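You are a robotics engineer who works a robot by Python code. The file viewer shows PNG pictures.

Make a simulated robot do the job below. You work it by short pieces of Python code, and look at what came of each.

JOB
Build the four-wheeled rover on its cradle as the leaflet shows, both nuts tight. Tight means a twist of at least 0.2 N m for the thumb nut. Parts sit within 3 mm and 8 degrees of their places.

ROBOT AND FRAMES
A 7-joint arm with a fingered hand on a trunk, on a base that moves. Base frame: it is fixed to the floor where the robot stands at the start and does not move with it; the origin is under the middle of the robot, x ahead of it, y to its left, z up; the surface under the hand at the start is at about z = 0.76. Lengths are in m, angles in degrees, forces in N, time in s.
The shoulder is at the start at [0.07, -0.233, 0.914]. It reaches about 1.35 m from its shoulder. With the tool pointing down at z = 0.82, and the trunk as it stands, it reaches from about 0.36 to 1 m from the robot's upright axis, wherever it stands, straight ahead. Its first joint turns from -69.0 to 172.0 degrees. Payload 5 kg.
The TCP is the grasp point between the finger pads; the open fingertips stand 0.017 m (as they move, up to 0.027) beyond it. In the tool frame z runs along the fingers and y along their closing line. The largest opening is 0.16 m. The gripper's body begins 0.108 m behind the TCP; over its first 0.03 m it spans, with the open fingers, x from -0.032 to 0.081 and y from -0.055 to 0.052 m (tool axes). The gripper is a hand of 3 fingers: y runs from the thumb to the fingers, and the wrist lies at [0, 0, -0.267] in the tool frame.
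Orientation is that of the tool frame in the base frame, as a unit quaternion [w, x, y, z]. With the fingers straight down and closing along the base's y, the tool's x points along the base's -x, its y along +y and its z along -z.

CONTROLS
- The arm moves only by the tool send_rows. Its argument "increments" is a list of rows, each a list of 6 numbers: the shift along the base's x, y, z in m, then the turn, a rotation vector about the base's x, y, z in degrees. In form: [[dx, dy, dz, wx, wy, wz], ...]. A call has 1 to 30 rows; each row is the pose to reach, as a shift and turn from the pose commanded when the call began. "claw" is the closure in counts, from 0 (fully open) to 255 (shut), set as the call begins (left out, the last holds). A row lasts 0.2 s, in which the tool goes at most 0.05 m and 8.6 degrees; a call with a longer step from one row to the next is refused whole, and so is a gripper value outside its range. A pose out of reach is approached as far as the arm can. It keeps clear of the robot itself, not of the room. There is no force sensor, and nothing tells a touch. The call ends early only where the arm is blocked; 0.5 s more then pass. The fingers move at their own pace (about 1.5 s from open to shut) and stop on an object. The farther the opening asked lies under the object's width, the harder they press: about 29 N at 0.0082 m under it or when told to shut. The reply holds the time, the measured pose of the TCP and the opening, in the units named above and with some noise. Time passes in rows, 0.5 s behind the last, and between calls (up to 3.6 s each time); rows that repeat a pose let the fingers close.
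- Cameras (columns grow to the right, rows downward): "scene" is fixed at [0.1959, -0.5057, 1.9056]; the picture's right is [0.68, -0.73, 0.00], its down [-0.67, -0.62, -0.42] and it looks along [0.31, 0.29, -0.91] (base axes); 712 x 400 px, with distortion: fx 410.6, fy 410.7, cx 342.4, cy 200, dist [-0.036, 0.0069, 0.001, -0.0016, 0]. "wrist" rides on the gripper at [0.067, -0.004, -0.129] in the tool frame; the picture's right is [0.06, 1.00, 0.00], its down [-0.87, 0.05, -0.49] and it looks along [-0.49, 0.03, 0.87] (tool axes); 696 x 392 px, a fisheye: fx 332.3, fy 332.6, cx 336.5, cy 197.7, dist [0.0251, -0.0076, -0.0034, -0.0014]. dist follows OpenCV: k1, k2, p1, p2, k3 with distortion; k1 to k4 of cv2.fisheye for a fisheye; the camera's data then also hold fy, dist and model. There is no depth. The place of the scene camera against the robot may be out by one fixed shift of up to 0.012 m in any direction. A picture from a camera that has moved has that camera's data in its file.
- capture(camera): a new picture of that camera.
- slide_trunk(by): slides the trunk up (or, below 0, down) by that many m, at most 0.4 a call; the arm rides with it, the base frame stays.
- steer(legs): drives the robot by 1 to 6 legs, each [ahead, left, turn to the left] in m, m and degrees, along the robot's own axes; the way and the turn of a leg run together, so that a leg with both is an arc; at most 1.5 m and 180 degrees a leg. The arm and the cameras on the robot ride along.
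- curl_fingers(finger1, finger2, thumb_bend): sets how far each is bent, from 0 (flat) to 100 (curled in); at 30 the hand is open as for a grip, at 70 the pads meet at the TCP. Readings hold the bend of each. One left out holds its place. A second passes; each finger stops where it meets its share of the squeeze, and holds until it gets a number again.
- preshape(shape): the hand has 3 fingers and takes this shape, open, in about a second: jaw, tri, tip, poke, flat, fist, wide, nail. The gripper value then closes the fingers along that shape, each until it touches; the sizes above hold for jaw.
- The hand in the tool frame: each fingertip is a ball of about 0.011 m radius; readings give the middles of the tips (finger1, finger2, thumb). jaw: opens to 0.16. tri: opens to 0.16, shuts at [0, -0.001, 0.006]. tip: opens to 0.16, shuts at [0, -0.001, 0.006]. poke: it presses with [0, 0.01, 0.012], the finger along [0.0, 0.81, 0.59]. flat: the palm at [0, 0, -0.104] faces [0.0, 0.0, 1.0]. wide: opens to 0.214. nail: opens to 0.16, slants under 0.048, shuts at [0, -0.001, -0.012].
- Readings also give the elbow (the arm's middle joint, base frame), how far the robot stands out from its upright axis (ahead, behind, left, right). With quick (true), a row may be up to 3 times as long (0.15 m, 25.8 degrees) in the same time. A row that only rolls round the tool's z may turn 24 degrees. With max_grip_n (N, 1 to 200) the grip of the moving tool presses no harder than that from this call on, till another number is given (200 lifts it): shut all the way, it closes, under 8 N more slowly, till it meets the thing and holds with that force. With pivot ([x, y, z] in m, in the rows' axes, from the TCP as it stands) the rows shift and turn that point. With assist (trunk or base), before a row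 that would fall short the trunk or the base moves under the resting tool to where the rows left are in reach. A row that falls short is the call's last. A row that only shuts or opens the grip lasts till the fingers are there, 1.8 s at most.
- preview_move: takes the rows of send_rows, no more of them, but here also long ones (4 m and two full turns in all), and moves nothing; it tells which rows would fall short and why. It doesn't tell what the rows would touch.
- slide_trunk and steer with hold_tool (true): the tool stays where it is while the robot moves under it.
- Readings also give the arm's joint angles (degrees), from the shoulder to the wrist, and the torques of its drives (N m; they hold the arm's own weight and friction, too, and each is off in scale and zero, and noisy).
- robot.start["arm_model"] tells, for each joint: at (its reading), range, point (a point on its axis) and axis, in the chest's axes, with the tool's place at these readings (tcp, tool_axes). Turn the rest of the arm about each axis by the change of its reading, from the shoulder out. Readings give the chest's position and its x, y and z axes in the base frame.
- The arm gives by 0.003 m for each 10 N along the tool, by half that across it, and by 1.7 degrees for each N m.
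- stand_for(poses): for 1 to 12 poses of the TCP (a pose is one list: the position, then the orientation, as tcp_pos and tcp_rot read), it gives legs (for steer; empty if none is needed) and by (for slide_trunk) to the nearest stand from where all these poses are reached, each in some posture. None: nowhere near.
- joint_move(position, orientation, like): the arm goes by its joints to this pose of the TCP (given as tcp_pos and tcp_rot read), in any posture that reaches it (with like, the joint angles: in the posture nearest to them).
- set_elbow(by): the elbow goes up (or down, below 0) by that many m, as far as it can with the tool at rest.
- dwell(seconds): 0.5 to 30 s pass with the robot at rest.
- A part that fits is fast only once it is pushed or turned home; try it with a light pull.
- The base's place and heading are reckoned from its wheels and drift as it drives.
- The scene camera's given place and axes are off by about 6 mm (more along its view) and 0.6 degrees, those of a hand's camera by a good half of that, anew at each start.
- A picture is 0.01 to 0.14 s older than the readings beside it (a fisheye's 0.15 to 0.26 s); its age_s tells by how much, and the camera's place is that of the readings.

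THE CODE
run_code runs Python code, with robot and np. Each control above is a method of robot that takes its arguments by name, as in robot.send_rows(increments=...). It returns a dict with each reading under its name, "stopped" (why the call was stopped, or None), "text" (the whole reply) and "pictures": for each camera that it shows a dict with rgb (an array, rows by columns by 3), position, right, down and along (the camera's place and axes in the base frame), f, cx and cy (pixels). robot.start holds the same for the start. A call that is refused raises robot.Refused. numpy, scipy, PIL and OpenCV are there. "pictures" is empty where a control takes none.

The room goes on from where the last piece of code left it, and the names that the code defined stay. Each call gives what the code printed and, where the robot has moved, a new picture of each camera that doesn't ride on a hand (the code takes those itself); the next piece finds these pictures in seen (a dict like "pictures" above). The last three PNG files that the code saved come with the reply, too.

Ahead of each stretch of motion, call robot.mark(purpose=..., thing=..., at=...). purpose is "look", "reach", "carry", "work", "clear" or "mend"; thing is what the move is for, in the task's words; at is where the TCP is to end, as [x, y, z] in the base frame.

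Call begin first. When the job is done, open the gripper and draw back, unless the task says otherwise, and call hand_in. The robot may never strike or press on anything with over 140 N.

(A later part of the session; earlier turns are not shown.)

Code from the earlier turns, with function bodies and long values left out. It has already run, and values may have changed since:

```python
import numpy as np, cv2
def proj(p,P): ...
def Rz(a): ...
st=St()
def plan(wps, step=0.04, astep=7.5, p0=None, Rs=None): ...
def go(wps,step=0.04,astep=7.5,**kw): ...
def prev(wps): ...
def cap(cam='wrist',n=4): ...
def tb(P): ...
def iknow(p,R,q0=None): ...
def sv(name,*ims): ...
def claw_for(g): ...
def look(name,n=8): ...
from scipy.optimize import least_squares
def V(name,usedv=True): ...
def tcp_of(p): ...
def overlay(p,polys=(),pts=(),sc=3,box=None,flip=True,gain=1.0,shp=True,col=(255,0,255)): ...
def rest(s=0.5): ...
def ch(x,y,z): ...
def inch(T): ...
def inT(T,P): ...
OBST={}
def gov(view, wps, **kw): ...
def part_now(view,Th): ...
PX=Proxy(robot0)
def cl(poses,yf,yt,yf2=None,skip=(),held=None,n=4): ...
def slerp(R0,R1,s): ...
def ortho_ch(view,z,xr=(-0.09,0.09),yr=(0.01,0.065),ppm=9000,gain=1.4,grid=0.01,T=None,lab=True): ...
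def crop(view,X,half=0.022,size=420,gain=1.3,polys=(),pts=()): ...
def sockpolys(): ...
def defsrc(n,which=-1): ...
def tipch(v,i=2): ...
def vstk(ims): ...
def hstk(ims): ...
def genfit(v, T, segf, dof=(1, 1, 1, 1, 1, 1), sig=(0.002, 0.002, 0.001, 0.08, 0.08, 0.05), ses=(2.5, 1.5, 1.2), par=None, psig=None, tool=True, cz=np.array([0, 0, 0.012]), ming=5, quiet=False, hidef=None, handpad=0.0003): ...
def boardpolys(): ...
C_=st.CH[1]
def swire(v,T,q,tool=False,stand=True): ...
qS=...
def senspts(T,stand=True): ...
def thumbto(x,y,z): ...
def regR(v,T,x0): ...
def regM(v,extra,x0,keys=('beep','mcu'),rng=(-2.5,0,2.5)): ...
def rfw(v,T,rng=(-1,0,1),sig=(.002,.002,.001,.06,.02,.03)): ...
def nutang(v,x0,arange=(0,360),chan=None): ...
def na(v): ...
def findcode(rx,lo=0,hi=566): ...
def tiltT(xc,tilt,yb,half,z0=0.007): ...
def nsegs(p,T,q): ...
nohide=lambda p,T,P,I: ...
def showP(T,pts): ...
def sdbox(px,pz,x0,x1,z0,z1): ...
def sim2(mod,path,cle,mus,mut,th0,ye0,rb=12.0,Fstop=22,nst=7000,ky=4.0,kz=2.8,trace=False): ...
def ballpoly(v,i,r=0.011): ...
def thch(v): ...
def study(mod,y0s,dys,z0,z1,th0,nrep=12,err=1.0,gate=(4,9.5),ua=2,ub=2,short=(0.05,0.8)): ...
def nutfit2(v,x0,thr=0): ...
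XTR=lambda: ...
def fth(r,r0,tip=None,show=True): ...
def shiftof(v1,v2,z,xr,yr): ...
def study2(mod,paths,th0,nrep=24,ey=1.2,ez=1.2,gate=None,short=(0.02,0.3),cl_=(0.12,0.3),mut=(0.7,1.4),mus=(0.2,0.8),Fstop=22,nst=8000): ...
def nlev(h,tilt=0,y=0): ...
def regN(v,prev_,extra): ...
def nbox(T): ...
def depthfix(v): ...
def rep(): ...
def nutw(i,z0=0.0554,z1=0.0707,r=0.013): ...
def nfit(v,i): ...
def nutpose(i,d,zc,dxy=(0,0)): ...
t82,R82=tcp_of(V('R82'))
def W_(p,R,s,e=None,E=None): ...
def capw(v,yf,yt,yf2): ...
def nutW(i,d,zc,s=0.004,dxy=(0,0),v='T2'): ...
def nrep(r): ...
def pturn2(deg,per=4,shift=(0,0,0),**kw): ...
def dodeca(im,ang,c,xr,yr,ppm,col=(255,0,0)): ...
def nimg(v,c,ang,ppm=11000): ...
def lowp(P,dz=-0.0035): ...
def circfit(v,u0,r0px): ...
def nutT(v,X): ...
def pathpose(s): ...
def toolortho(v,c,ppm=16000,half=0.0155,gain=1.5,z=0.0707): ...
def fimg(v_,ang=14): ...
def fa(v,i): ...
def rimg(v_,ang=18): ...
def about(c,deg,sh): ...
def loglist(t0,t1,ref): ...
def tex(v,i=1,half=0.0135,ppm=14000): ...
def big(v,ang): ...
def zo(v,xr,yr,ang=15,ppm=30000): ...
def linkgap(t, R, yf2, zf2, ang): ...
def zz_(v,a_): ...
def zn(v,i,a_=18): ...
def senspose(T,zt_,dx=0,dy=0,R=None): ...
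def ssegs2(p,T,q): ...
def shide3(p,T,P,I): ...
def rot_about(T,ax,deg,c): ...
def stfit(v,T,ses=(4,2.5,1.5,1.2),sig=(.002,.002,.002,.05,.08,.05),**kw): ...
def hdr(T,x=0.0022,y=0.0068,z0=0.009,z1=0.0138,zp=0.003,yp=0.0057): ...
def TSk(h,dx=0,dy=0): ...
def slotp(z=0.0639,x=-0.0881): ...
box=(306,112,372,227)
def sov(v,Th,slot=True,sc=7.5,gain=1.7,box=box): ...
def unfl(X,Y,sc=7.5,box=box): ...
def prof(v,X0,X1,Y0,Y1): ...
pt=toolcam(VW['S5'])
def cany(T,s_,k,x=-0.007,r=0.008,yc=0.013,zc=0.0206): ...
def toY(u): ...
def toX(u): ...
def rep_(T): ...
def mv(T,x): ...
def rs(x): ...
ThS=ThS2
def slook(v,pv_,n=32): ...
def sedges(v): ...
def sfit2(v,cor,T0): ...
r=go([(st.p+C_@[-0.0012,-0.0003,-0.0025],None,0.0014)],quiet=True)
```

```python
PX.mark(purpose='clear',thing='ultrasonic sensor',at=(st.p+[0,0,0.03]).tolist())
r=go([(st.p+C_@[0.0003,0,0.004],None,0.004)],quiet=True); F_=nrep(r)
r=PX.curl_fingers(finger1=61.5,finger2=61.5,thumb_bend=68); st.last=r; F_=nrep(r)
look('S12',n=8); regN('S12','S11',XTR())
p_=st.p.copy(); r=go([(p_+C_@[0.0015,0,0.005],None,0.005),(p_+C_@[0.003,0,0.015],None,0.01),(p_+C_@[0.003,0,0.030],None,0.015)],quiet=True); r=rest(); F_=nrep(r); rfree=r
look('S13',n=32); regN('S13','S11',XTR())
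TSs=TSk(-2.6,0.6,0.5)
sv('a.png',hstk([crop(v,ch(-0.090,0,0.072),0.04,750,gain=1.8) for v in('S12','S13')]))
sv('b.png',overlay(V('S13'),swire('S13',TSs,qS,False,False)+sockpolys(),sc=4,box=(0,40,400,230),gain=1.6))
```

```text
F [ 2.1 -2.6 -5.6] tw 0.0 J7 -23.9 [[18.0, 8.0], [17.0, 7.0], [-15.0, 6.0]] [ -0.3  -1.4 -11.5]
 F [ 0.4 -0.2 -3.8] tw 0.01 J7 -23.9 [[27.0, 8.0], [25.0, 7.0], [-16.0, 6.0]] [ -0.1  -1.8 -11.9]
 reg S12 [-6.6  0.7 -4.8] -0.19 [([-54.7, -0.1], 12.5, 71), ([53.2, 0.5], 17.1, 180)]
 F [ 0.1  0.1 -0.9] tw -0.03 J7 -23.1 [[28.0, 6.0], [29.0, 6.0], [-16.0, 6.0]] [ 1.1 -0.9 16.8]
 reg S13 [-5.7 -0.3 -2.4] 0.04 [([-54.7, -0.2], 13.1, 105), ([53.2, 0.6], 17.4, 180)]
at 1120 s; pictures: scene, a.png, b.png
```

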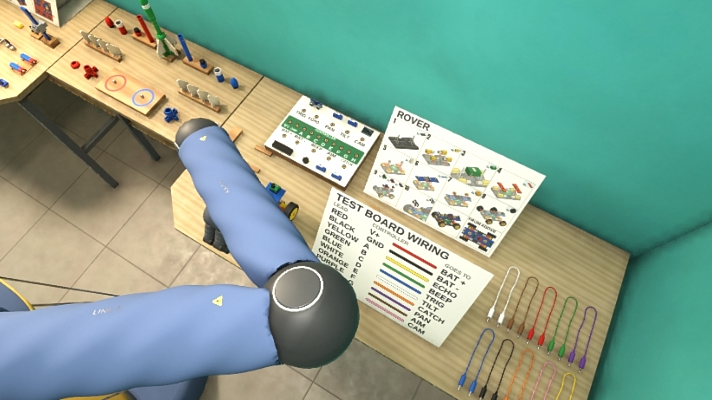

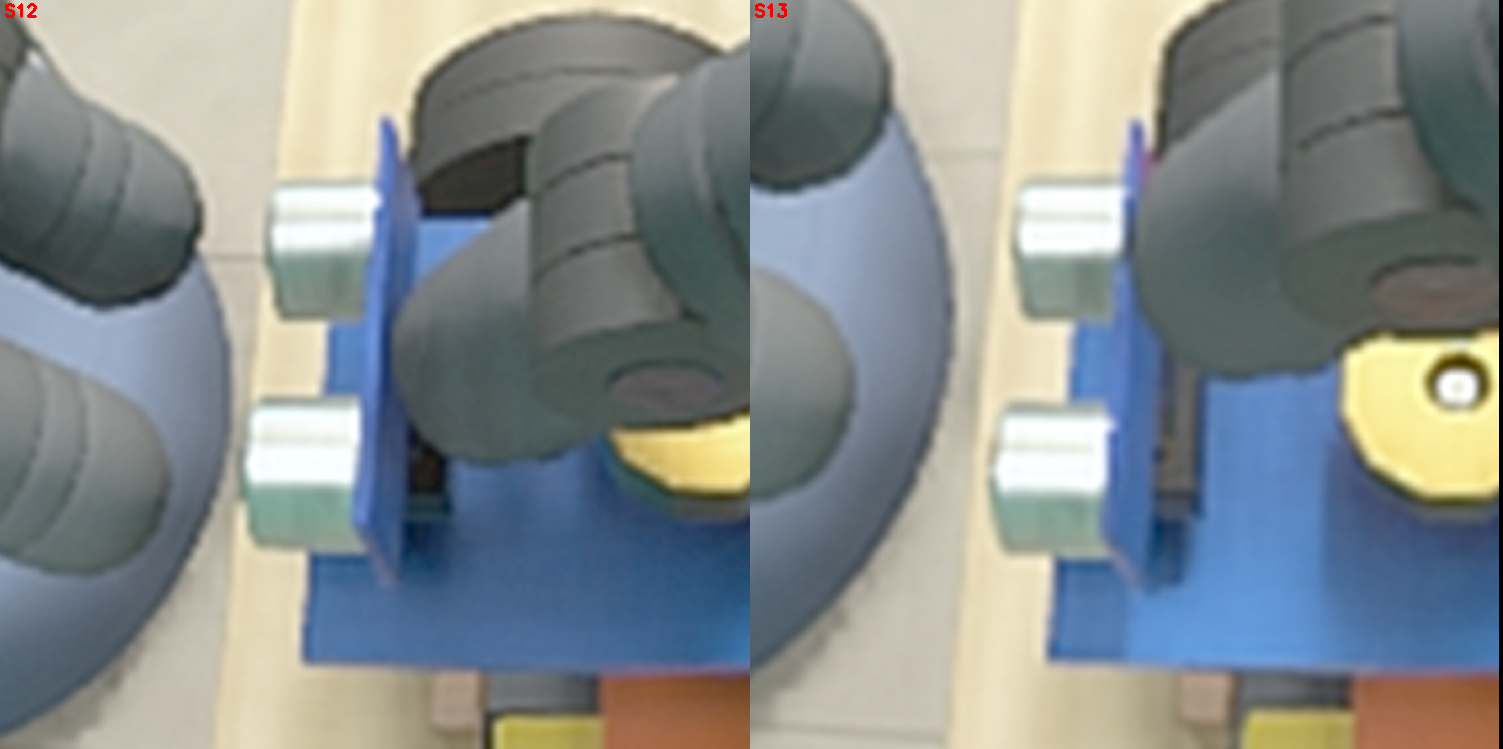

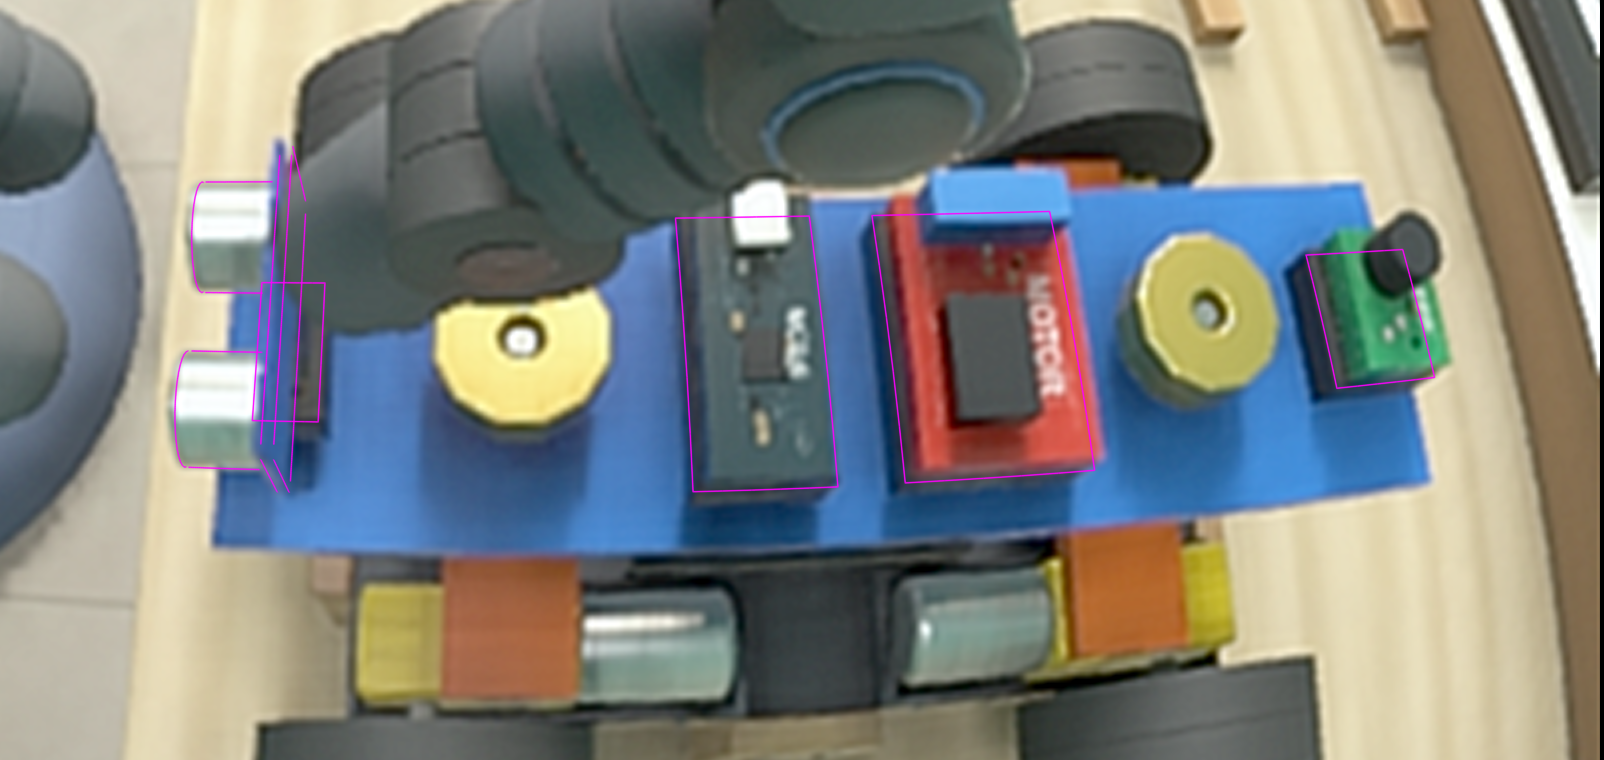

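```python
def swfit(v,T,**kw): return genfit(v,T,ssegs2,par=qS,tool=False,hidef=shide3,sig=kw.pop('sig',(.001,.001,.002,.03,.06,.03)),cz=np.array([0,0,.011]),ses=kw.pop('ses',(3,2,1.5,1.2)),**kw)[0]
TS13=swfit('S13',rot_about(TSs,(0,1,0),-3,np.array([0,0,0.011]))); print(inch(TS13),'top',inch((TS13[0]+TS13[1]@[0,0,0.0326],C_))[0])
sv('a.png',hstk([crop('S13',ch(-0.090,0,0.072),0.035,750,gain=1.8,polys=pp) for pp in((),swire('S13',TS13,qS,False,False))]))
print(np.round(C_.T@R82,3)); print(defsrc('thch'))
Rp=Rz(17)@R82; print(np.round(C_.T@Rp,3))
thP=np.array([0,-0.0285,0.005])
def thpose(x,y,z,R): return ch(x/1000,y/1000,z/1000)-R@thP,R
t13,R13=tcp_of(V('S13')); print(inch((t13,R13)))
g=thpose(-88.5,3,106,Rp); wps=[(t13+[0,0,0.004],slerp(R13,Rp,0.15),0.01),(g[0]+[0,0,0.006],Rp,0.01),(g[0],Rp,0.006)]
OBST['sensor']=senspts(TS13,False)
print(cl(plan([(w[0],w[1],0.002) for w in wps],p0=t13,Rs=R13),0.028,0.0285,n=4)); prev(plan(wps,astep=8.4)); print(iknow(*g))
```

```text
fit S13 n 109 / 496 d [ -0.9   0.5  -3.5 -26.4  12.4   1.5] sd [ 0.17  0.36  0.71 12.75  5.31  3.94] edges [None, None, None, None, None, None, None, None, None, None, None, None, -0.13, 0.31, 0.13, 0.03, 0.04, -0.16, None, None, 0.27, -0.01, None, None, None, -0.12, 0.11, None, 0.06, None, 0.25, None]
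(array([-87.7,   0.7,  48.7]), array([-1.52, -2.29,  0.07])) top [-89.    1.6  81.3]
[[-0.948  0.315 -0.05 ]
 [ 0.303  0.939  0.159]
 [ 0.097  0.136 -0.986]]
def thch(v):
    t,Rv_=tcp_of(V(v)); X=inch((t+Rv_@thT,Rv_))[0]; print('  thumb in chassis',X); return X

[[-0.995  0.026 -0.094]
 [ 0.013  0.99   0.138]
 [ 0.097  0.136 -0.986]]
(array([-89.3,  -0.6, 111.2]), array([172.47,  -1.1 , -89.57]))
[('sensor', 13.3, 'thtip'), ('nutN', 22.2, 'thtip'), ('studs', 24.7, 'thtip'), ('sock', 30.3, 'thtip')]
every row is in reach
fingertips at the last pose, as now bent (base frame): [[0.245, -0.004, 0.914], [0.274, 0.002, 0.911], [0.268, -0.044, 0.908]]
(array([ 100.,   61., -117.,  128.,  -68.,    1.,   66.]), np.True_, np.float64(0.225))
at 1120 s; pictures: scene, a.png
```

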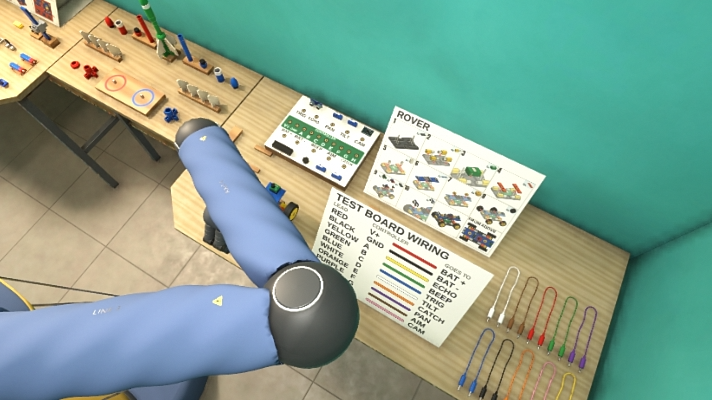

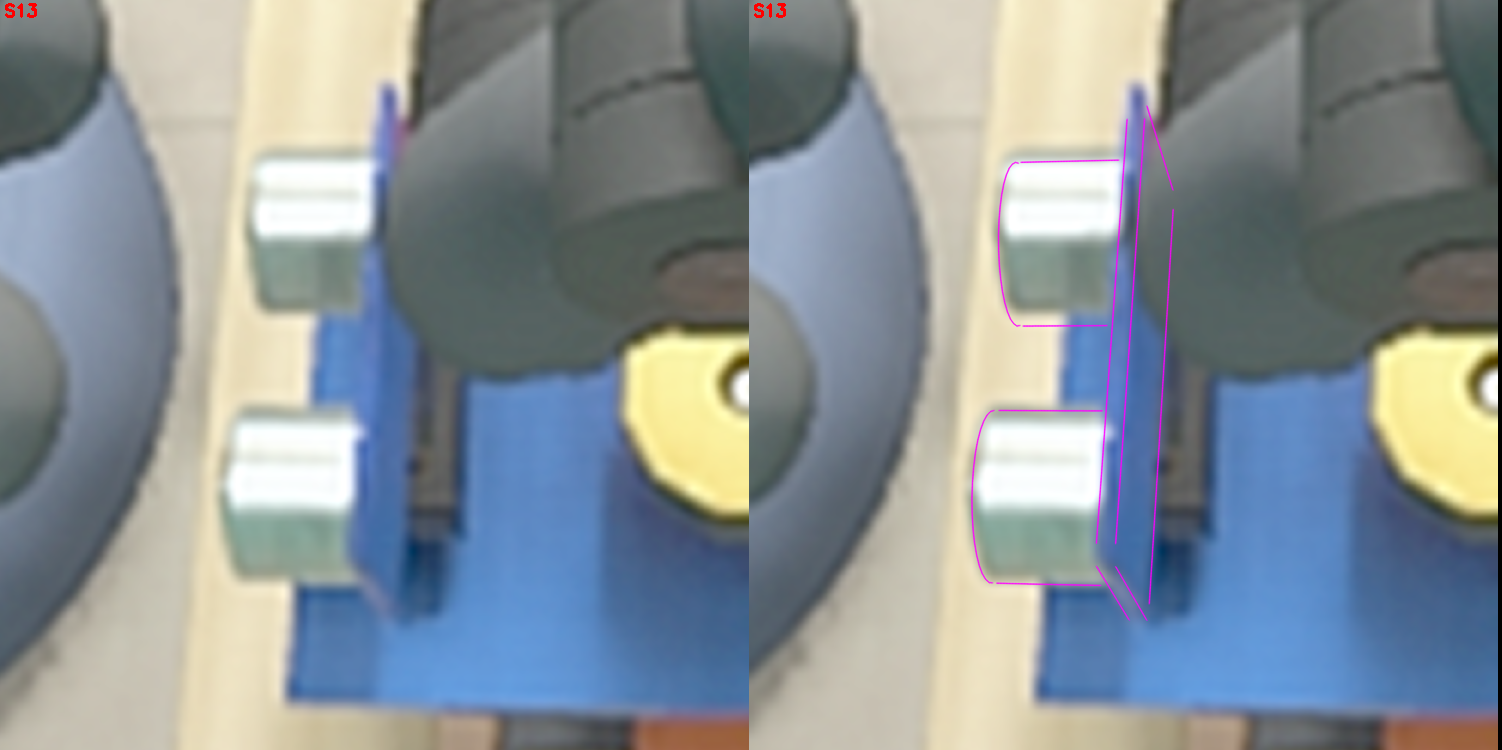

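```python
TS13=rot_about(TSk(-2.6,0.5,0.5),(0,1,0),-2.7,np.array([0,0,0.011])); OBST['sensor']=senspts(TS13,False)
g=thpose(-88.6,3,106,Rp); wps=[(t13+[0,0,0.008],slerp(R13,Rp,0.1),0.01),(g[0]+[0,0,0.005],Rp,0.01),(g[0],Rp,0.006)]
print(cl(plan([(w[0],w[1],0.002) for w in wps],p0=t13,Rs=R13),0.028,0.0285,n=3))
PX.mark(purpose='reach',thing='ultrasonic sensor, top edge',at=thpose(-88.6,3,99,Rp)[0].tolist())
r=gov('S13',wps,astep=8.4,claw=claw_for(0.035),max_grip_n=200,quiet=True); r=rest(); rP=r; print(r['fingertips'])
look('S14',n=32); st.rx['S14p']=st.rx['V3'].copy(); regN('S14','S14p',XTR()+[OBST['sensor']]); tipch('S14',2)
sv('a.png',hstk([crop('S14',ch(-0.090,0,0.072),0.04,750,gain=1.8,polys=pp) for pp in((),swire('S14',TS13,qS,False,False)+sockpolys()+nutw(0,0.0707)+ballpoly('S14',2,0.0115))]))
sv('b.png',overlay(V('S14'),sockpolys()+boardpolys(),sc=2.2,gain=1.5))
```

```text
[('sensor', 9.6, 'thtip'), ('nutN', 22.3, 'thtip'), ('studs', 24.6, 'thtip')]
[[0.0142, 0.028, 0.0062], [-0.0155, 0.0287, 0.0058], [-0.0007, -0.0291, 0.0047]]
 reg S14 [-3.9 -0.5 -3.6] 0.31 [([-55.7, -0.1], 13.4, 52), ([53.3, 0.7], 16.6, 180)]
  tip 2 in chassis [-87.7   2.  106.5] [-0.0007, -0.0291, 0.0047]
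at 1124 s; pictures: scene, a.png, b.png
```

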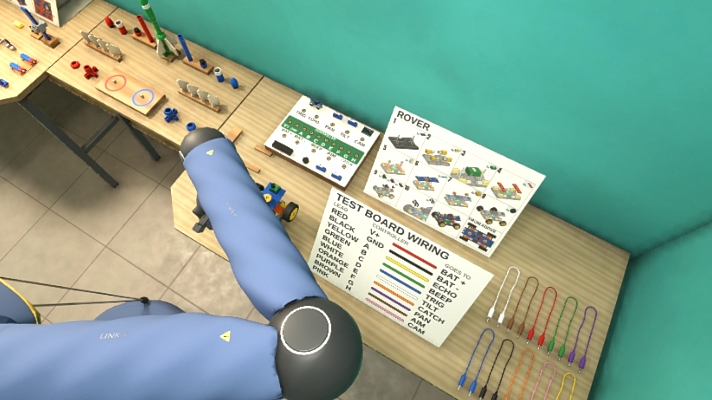

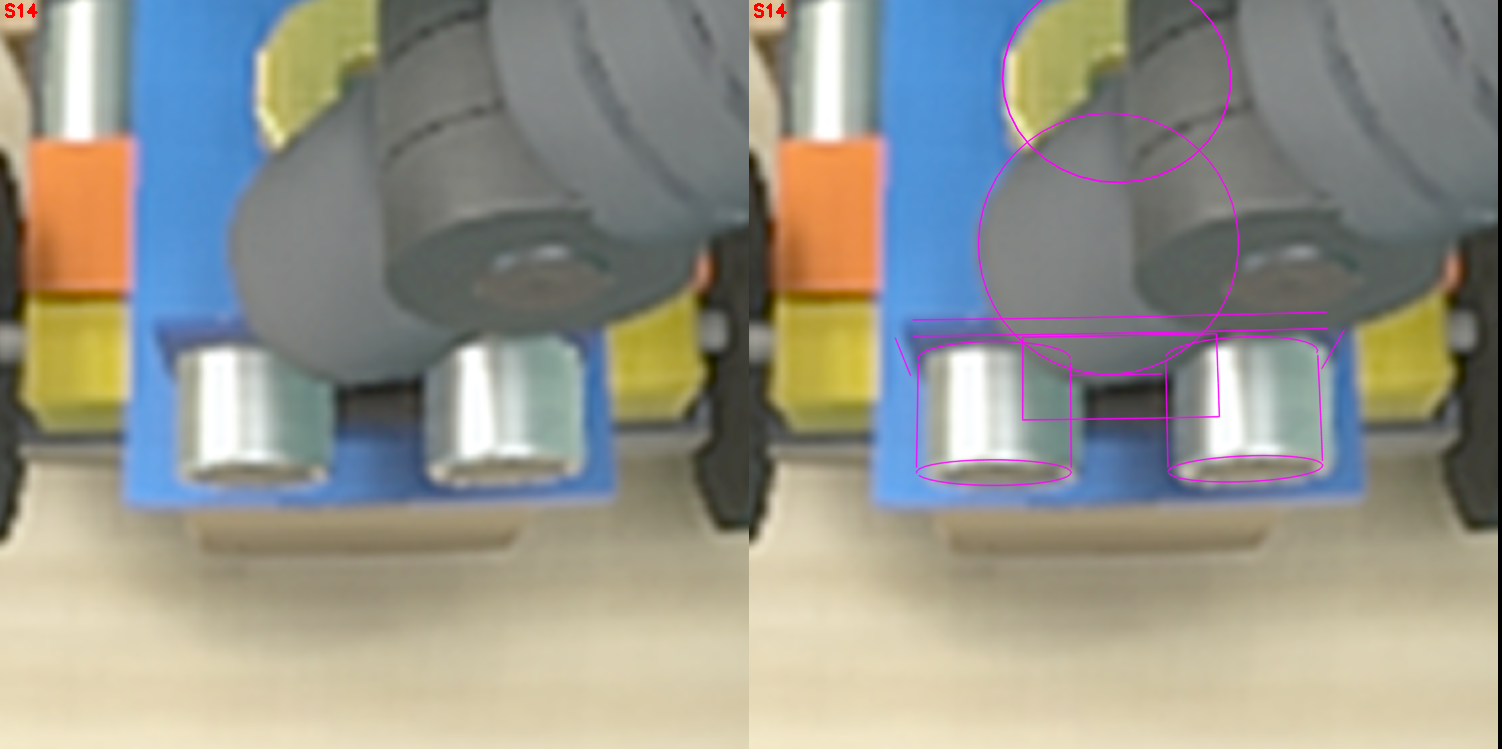

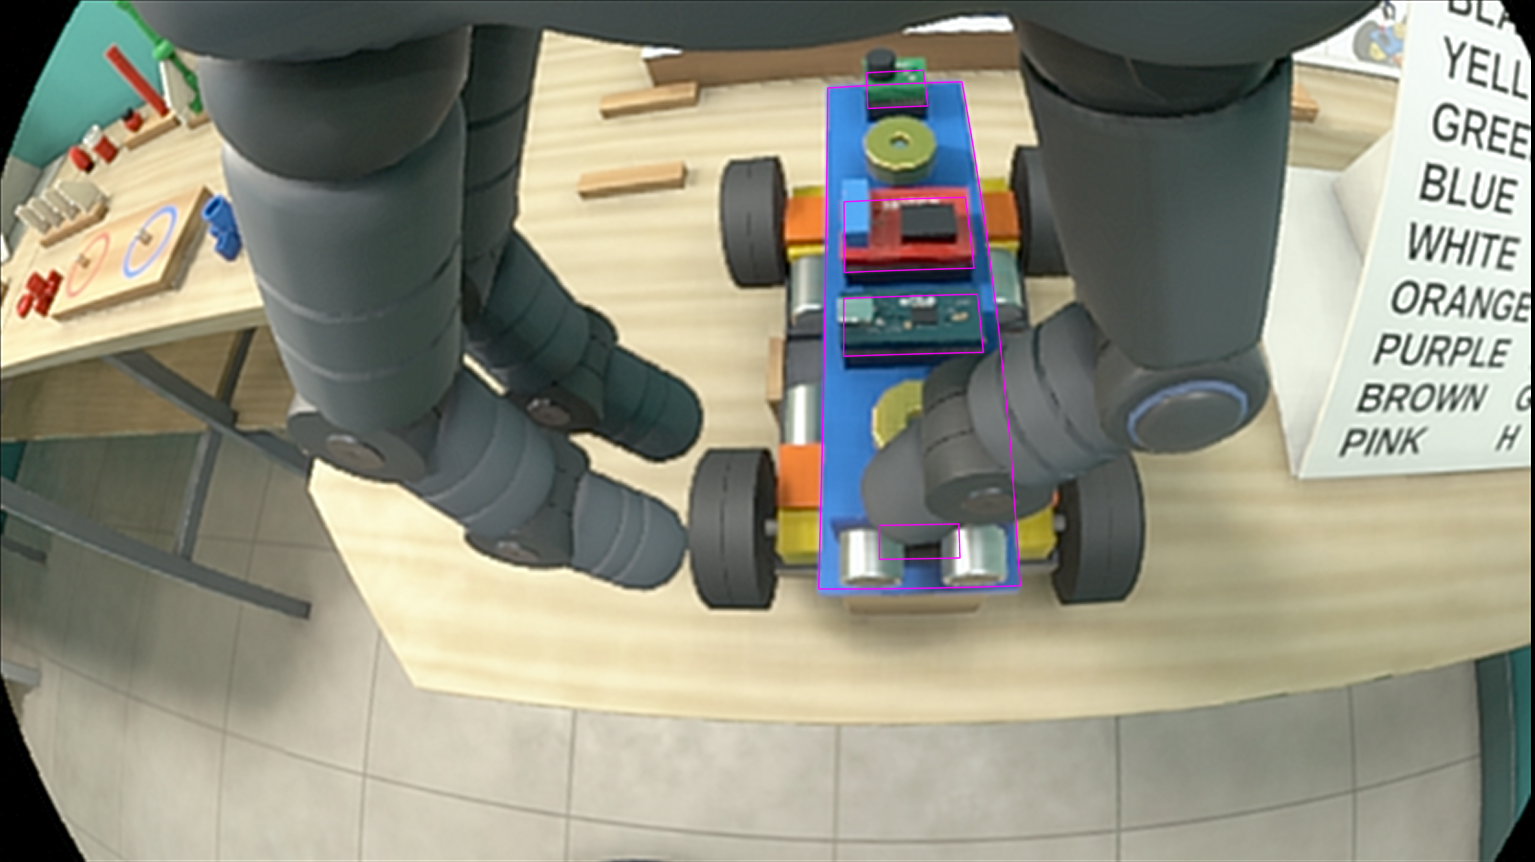

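```python
PX.mark(purpose='work',thing='ultrasonic sensor, pressed home',at=thpose(-88.6,3,99,Rp)[0].tolist())
p0_=st.p.copy(); t0_=np.array(rP['tcp_pos'])
go([(p0_+C_@[-0.0012,-0.0002,-0.005],None,0.005),(p0_+C_@[-0.0012,-0.0005,-0.0105],None,0.002)],quiet=True); F_=rep()
look('S15',n=16); regN('S15','S14',XTR()+[OBST['sensor']]); tipch('S15',2)
def so(v): return ortho_ch(v,0.080,(-0.106,-0.078),(-0.028,0.028),ppm=13000,gain=1.8,grid=0.005)
sv('a.png',hstk([so(v) for v in('S14','S15')]))
```

```text
Fth [-0.3  0.4 -8.8] resid [-0.18 -0.37  0.09  0.34 -0.01 -0.04  0.05]
   d [-0.5 -0.1 -8.2] [-0.0005, -0.0281, 0.0042]
 reg S15 [-5.   1.5 -3.8] 0.38 [([-55.5, -0.3], 13.0, 65), ([53.9, 0.7], 11.7, 180)]
  tip 2 in chassis [-88.7   2.8 101.2] [-0.0005, -0.0281, 0.0042]
at 1125 s; pictures: scene, a.png
```

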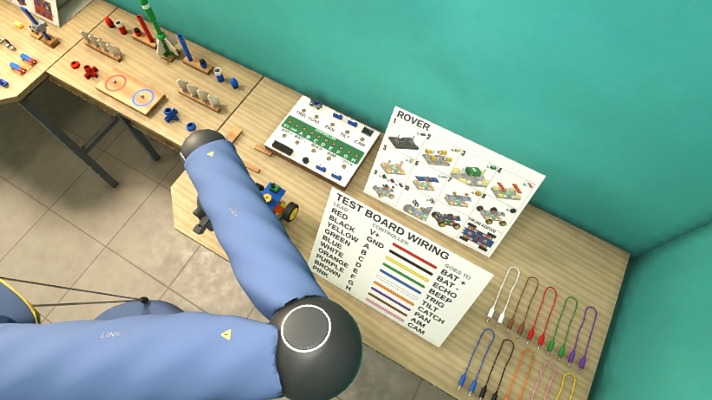

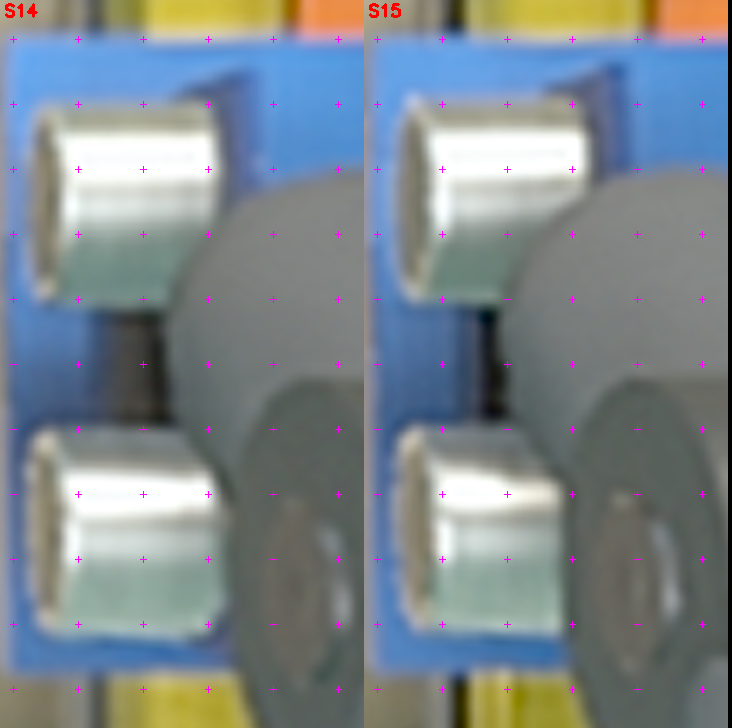

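```python
sv('a.png',hstk([overlay(V(v),sockpolys()+boardpolys()+nutw(1,0.0707),sc=3.0,box=(150,90,400,380),gain=1.5) for v in('S14','S15')]))
s_=cap('scene',8); sv('b.png',overlay(s_,[],[],sc=9,box=(190,160,320,270),flip=False))
print(np.round(np.array([[tb(x)[0]-0.3396,tb(x)[1]+0.1047,x[2]-0.8007] for x in (OBST['cradle'].min(0),OBST['cradle'].max(0))])*1000)); Cr=(OBST['cradle']-st.CH[0])@C_*1000; print(Cr.min(0).round(),Cr.max(0).round())
for k in('wFL','wRR','rest'): Cr=(OBST[k]-st.CH[0])@C_*1000; print(k,Cr.min(0).round(),Cr.max(0).round())
```

```text
[[-103.  -39.  -40.]
 [ 103.   39.    4.]]
[-90. -57. -40.] [90. 57.  4.]
wFL [-96.  51. -14.] [-39.  73.  42.]
wRR [ 39. -73. -14.] [ 96. -51.  42.]
rest [116. 251. -41.] [246. 286. -29.]
at 1125 s; pictures: a.png, b.png
```

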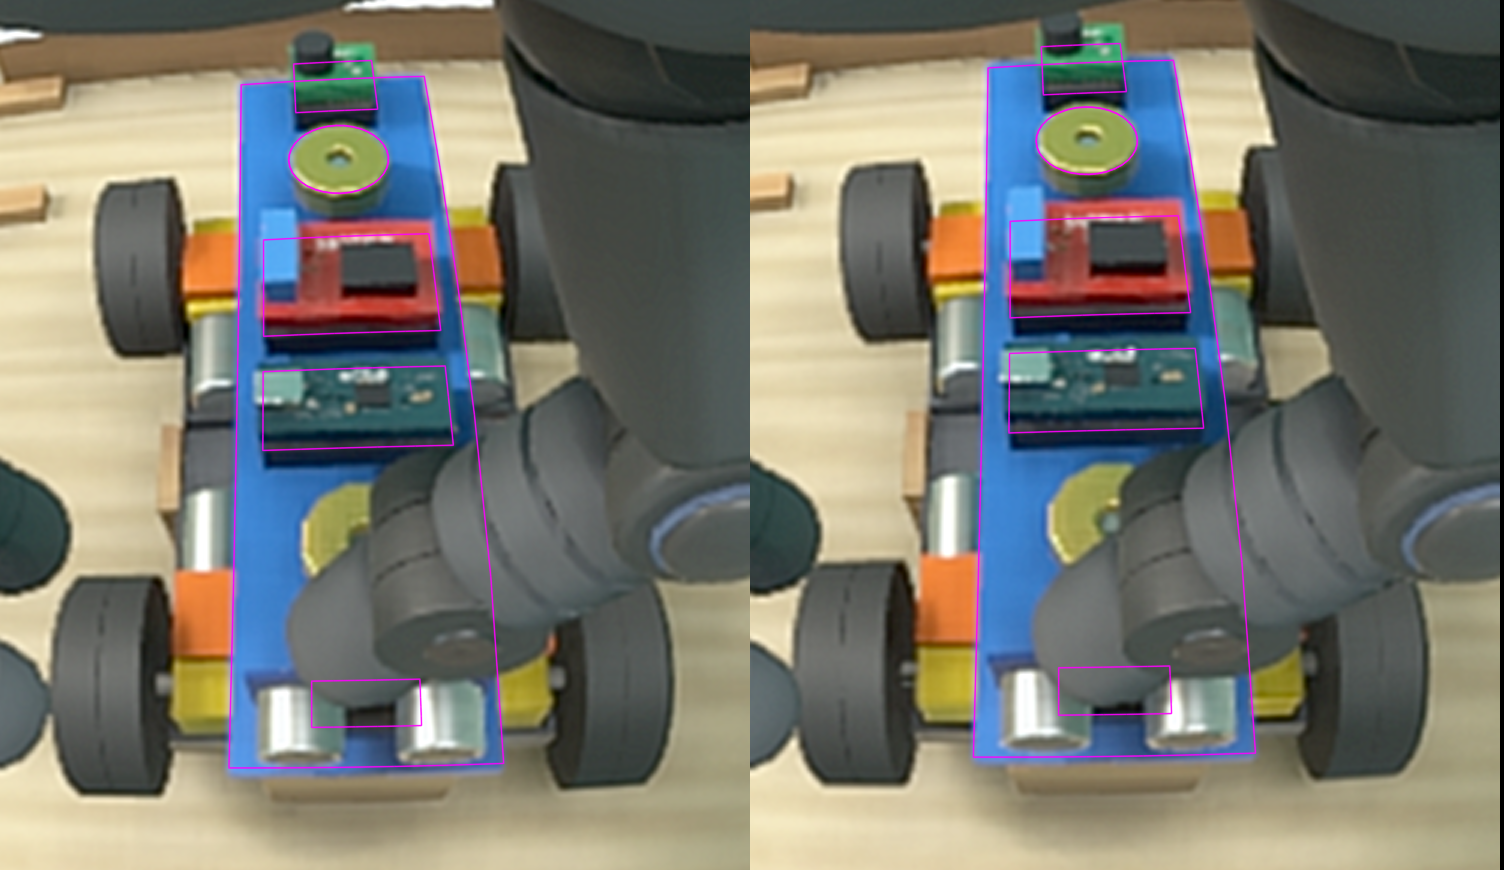

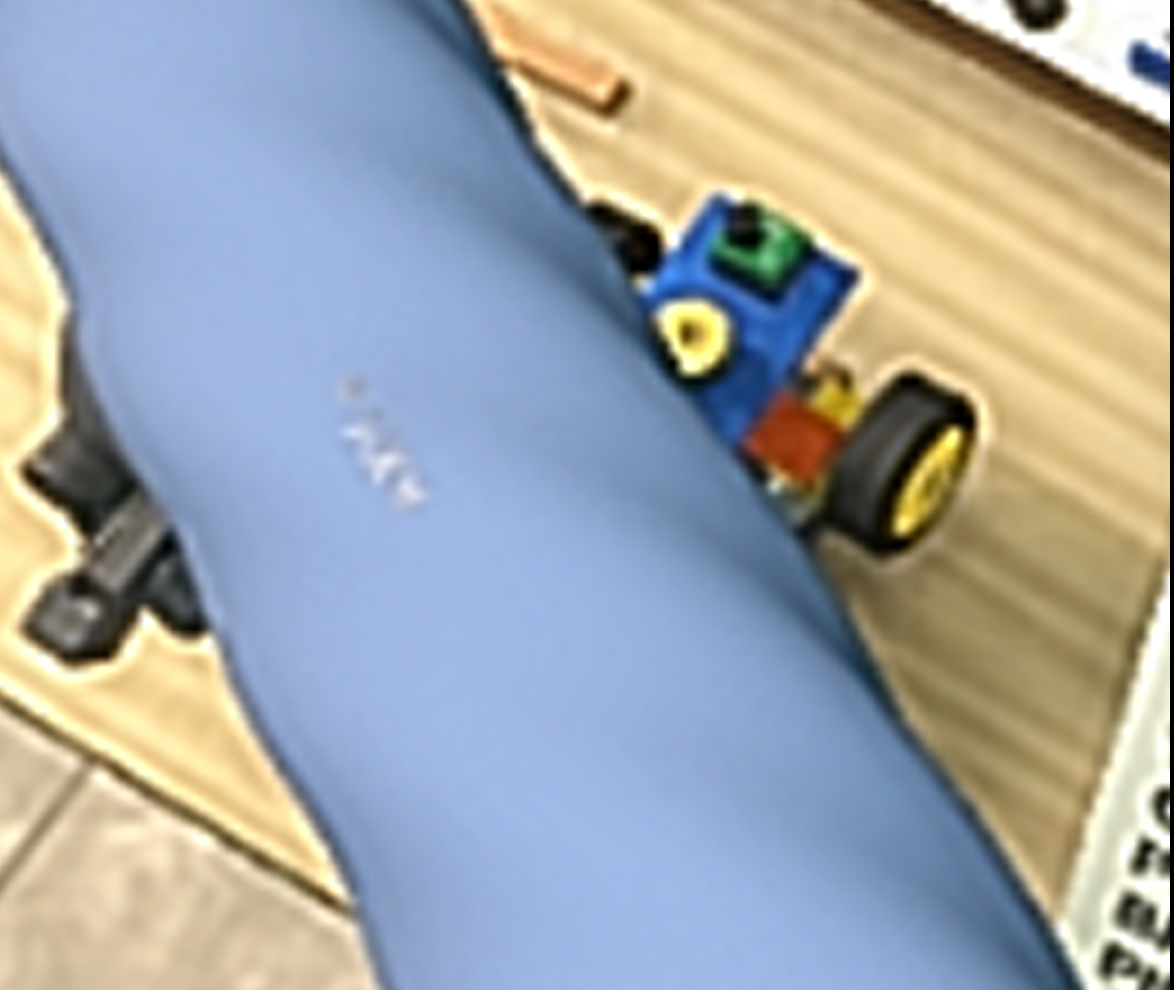

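```python
for k in (1,2,3):
    if F_[2]<-17.5 or np.hypot(F_[0],F_[1])>4: break
    go([(p0_+C_@[-0.0012-0.0002*k,-0.0005-0.0002*k,-0.0105-0.0021*k],None,0.002)],quiet=True); F_=rep()
look('S16',n=16); regN('S16','S15',XTR()+[OBST['sensor']]); tipch('S16',2)
sv('a.png',hstk([so(v) for v in('S14','S15','S16')]))
sv('b.png',hstk([overlay(V(v),sc=9,box=(235,110,320,180),gain=1.6) for v in('S15','S16')]))
```

```text
Fth [ -0.7   1.1 -16.3] resid [-0.1  -0.27  0.06  0.37 -0.01 -0.03  0.  ]
   d [-1.6 -0.4 -8.2] [-0.0005, -0.0281, 0.0042]
  Fth [ -0.6   1.2 -21.8] resid [ 0.26 -0.22 -0.15 -0.31 -0.    0.03 -0.01]
   d [-0.4 -0.8 -8.1] [-0.0005, -0.0281, 0.0042]
 reg S16 [-5.3  0.5 -3.9] 0.26 [([-55.6, -0.4], 13.3, 64), ([54.1, 0.8], 15.0, 180)]
  tip 2 in chassis [-87.8   2.3 100.2] [-0.0005, -0.0281, 0.0042]
at 1127 s; pictures: scene, a.png, b.png
```

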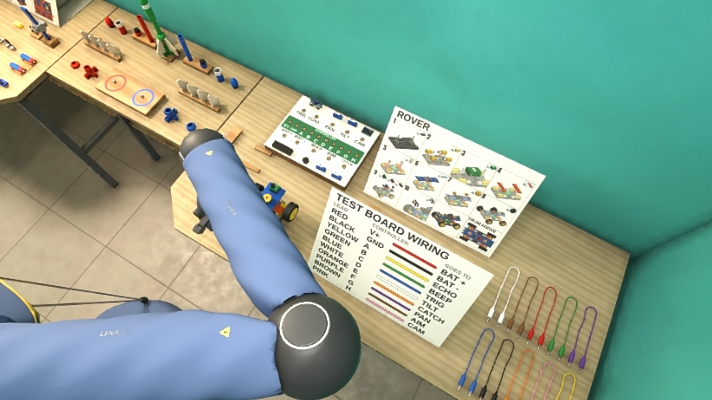

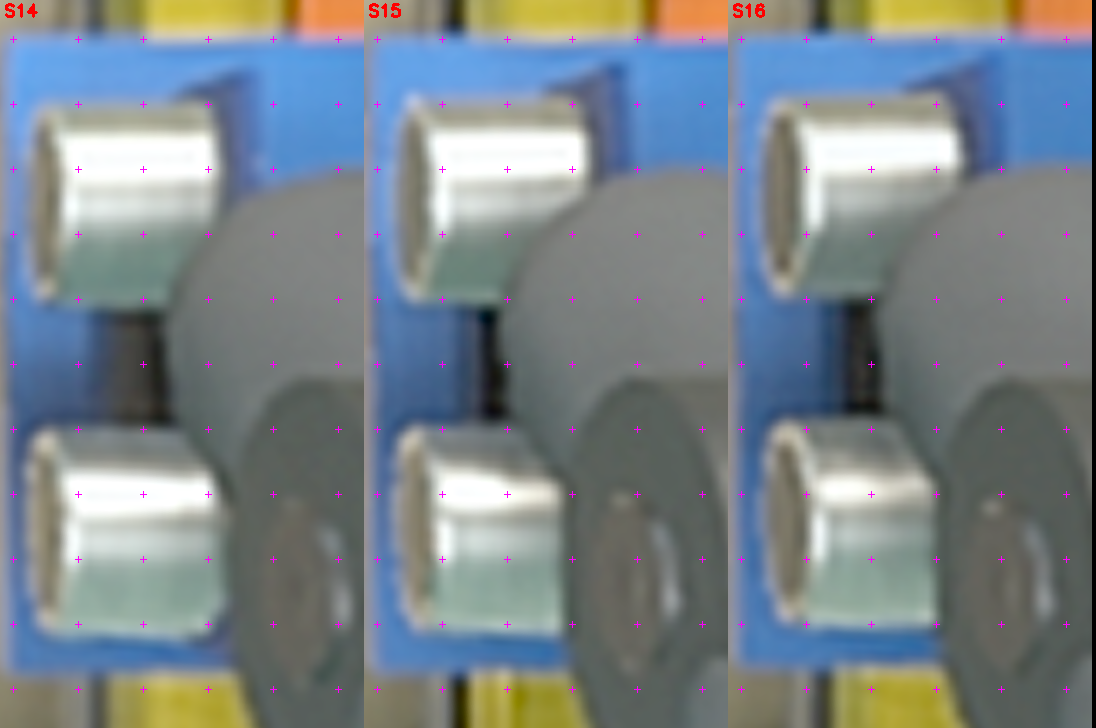

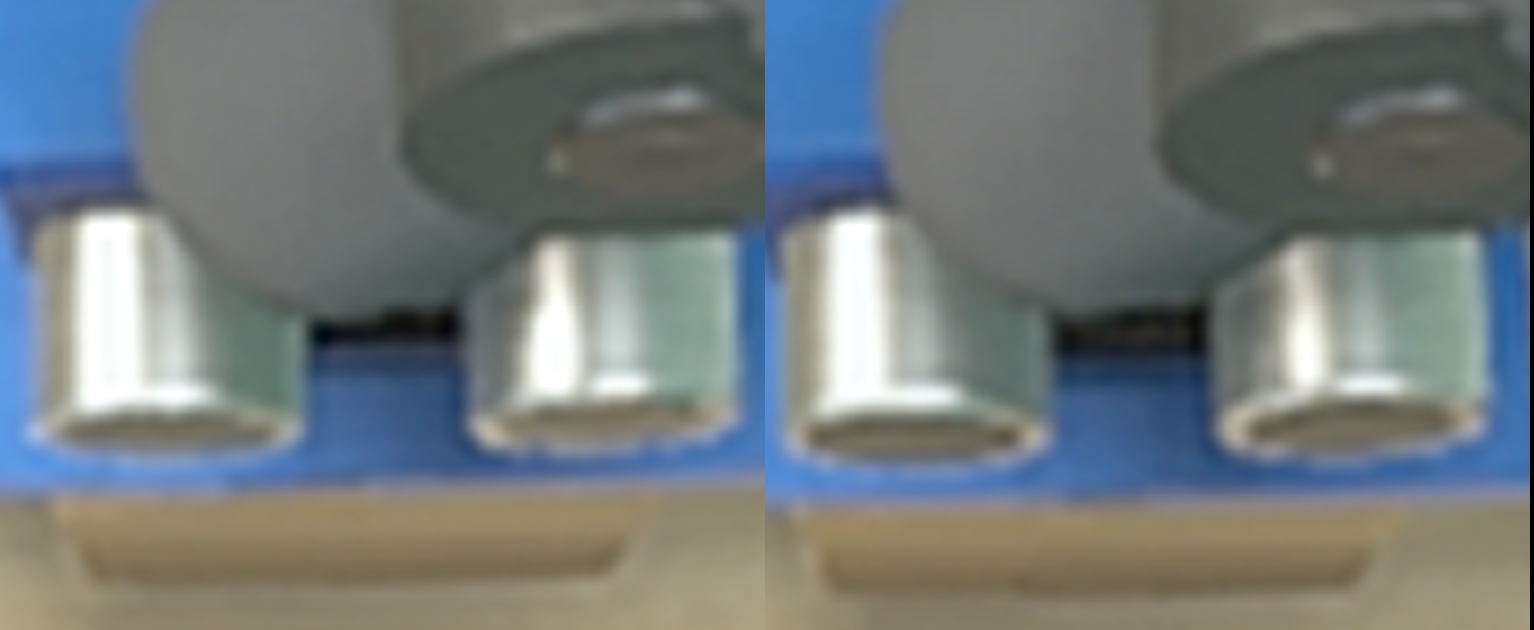

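```python
print(defsrc('nlev')[:900])
sv('a.png',vstk([hstk([crop(v,X,0.028,500,gain=2.0) for X in(ch(-0.020,0,0.066),ch(0.016,0,0.066),ch(0.090,0,0.066))]) for v in('S14','S13','R80')]))
```

```text
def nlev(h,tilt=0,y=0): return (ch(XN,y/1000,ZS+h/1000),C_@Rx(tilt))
at 1127 s; pictures: a.png
```

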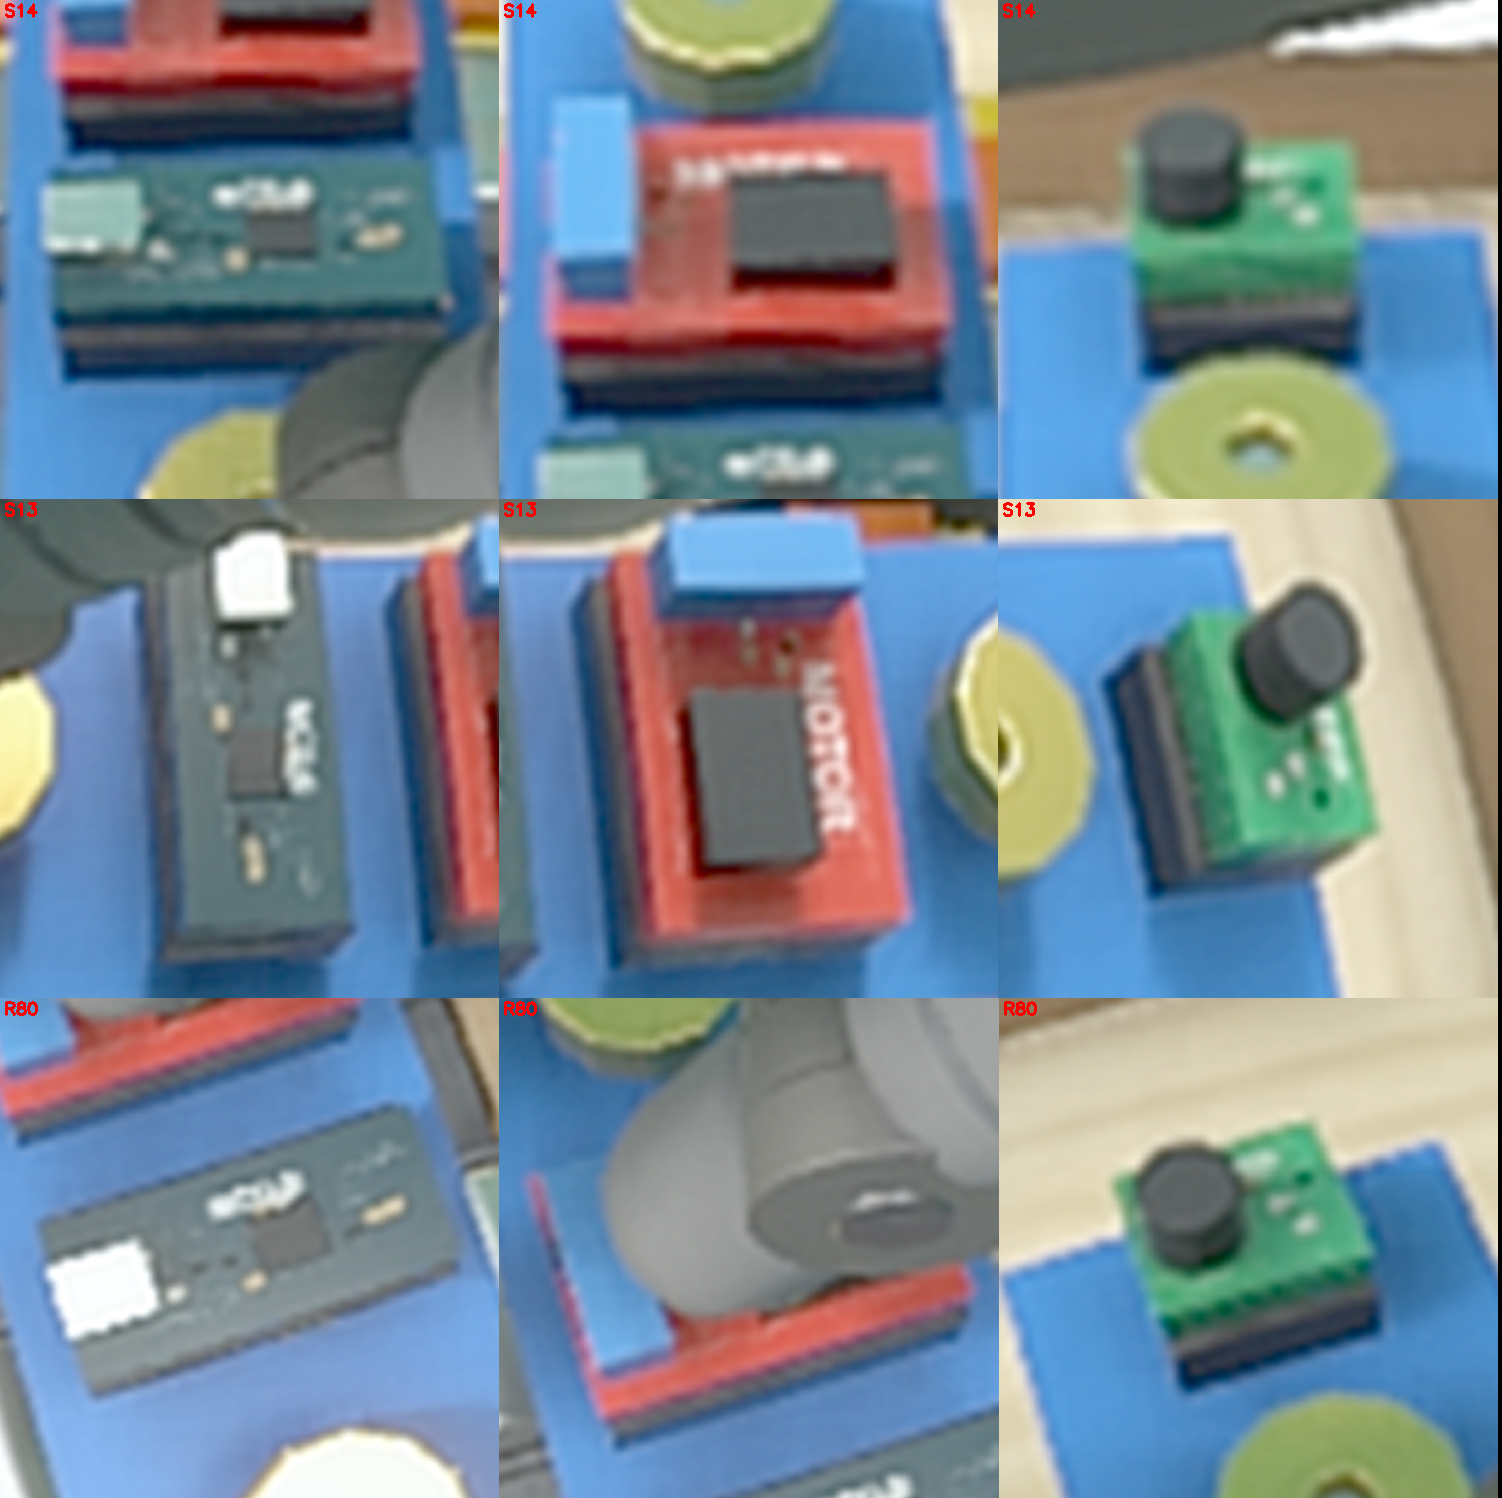

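```python
for n in ['go','gov','send','rest','rep','thpose','W_','look','regN','XTR','thch','tipch','cl','ortho_ch','so','XGc']:
    try:
        s=defsrc(n)
        if s: print(s)
    except Exception as e: print(n,'ERR',e)
```

```text
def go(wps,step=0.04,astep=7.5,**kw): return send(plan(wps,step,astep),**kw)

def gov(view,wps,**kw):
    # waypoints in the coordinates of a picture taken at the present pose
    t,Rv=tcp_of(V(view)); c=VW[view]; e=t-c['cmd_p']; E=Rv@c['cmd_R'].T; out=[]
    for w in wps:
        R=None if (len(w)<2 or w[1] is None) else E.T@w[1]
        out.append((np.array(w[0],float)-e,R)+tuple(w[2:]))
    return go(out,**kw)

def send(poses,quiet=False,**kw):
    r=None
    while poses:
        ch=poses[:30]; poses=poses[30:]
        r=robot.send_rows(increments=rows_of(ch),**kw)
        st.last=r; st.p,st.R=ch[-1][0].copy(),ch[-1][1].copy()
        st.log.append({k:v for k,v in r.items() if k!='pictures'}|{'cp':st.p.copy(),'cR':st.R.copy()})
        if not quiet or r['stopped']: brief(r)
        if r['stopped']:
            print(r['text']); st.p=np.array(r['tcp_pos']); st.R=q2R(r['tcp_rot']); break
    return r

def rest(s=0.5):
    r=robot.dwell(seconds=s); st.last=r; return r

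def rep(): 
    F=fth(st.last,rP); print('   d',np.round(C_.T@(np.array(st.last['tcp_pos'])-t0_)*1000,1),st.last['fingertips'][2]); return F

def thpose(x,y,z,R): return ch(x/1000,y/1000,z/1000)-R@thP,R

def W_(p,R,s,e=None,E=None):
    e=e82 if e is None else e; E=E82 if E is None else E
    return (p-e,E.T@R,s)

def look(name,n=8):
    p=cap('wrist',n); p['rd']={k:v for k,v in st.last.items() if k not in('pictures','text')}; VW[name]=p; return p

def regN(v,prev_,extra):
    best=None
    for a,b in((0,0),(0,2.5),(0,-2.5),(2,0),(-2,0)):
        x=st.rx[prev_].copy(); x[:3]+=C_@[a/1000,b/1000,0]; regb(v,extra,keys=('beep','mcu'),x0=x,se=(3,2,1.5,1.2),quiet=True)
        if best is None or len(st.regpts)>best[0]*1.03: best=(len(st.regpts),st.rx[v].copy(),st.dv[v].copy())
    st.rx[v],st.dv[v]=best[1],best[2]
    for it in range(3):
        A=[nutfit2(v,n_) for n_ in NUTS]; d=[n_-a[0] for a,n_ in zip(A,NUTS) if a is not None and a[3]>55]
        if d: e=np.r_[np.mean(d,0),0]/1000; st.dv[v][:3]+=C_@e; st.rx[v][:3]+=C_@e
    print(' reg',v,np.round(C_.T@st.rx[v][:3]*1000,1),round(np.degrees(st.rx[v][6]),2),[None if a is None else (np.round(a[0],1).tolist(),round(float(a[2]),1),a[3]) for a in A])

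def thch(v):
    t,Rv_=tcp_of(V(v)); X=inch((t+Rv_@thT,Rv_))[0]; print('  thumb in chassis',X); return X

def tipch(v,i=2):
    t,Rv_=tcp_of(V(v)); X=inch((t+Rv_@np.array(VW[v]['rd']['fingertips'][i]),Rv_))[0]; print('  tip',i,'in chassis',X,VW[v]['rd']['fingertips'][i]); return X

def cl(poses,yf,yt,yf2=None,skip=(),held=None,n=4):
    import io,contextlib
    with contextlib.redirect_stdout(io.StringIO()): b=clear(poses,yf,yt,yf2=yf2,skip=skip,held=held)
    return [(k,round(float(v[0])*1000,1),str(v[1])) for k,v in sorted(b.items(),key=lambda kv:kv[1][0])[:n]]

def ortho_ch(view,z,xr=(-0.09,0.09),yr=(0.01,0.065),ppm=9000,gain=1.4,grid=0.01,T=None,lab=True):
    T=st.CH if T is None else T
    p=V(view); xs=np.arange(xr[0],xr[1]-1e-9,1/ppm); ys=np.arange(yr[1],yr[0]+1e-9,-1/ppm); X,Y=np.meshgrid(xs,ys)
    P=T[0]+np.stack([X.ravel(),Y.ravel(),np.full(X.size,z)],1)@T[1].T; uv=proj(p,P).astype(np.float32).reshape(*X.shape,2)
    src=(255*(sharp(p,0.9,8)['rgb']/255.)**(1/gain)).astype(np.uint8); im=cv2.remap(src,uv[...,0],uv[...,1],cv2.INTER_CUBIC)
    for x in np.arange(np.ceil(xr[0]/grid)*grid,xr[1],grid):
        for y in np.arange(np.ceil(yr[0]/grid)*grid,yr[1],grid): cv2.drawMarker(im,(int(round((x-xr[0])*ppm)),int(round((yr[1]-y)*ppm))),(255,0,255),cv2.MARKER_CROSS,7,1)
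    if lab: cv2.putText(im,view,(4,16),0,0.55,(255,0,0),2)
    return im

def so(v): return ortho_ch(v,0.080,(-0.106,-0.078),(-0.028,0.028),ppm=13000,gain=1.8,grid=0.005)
at 1127 s; pictures: none, as the robot has not moved
```

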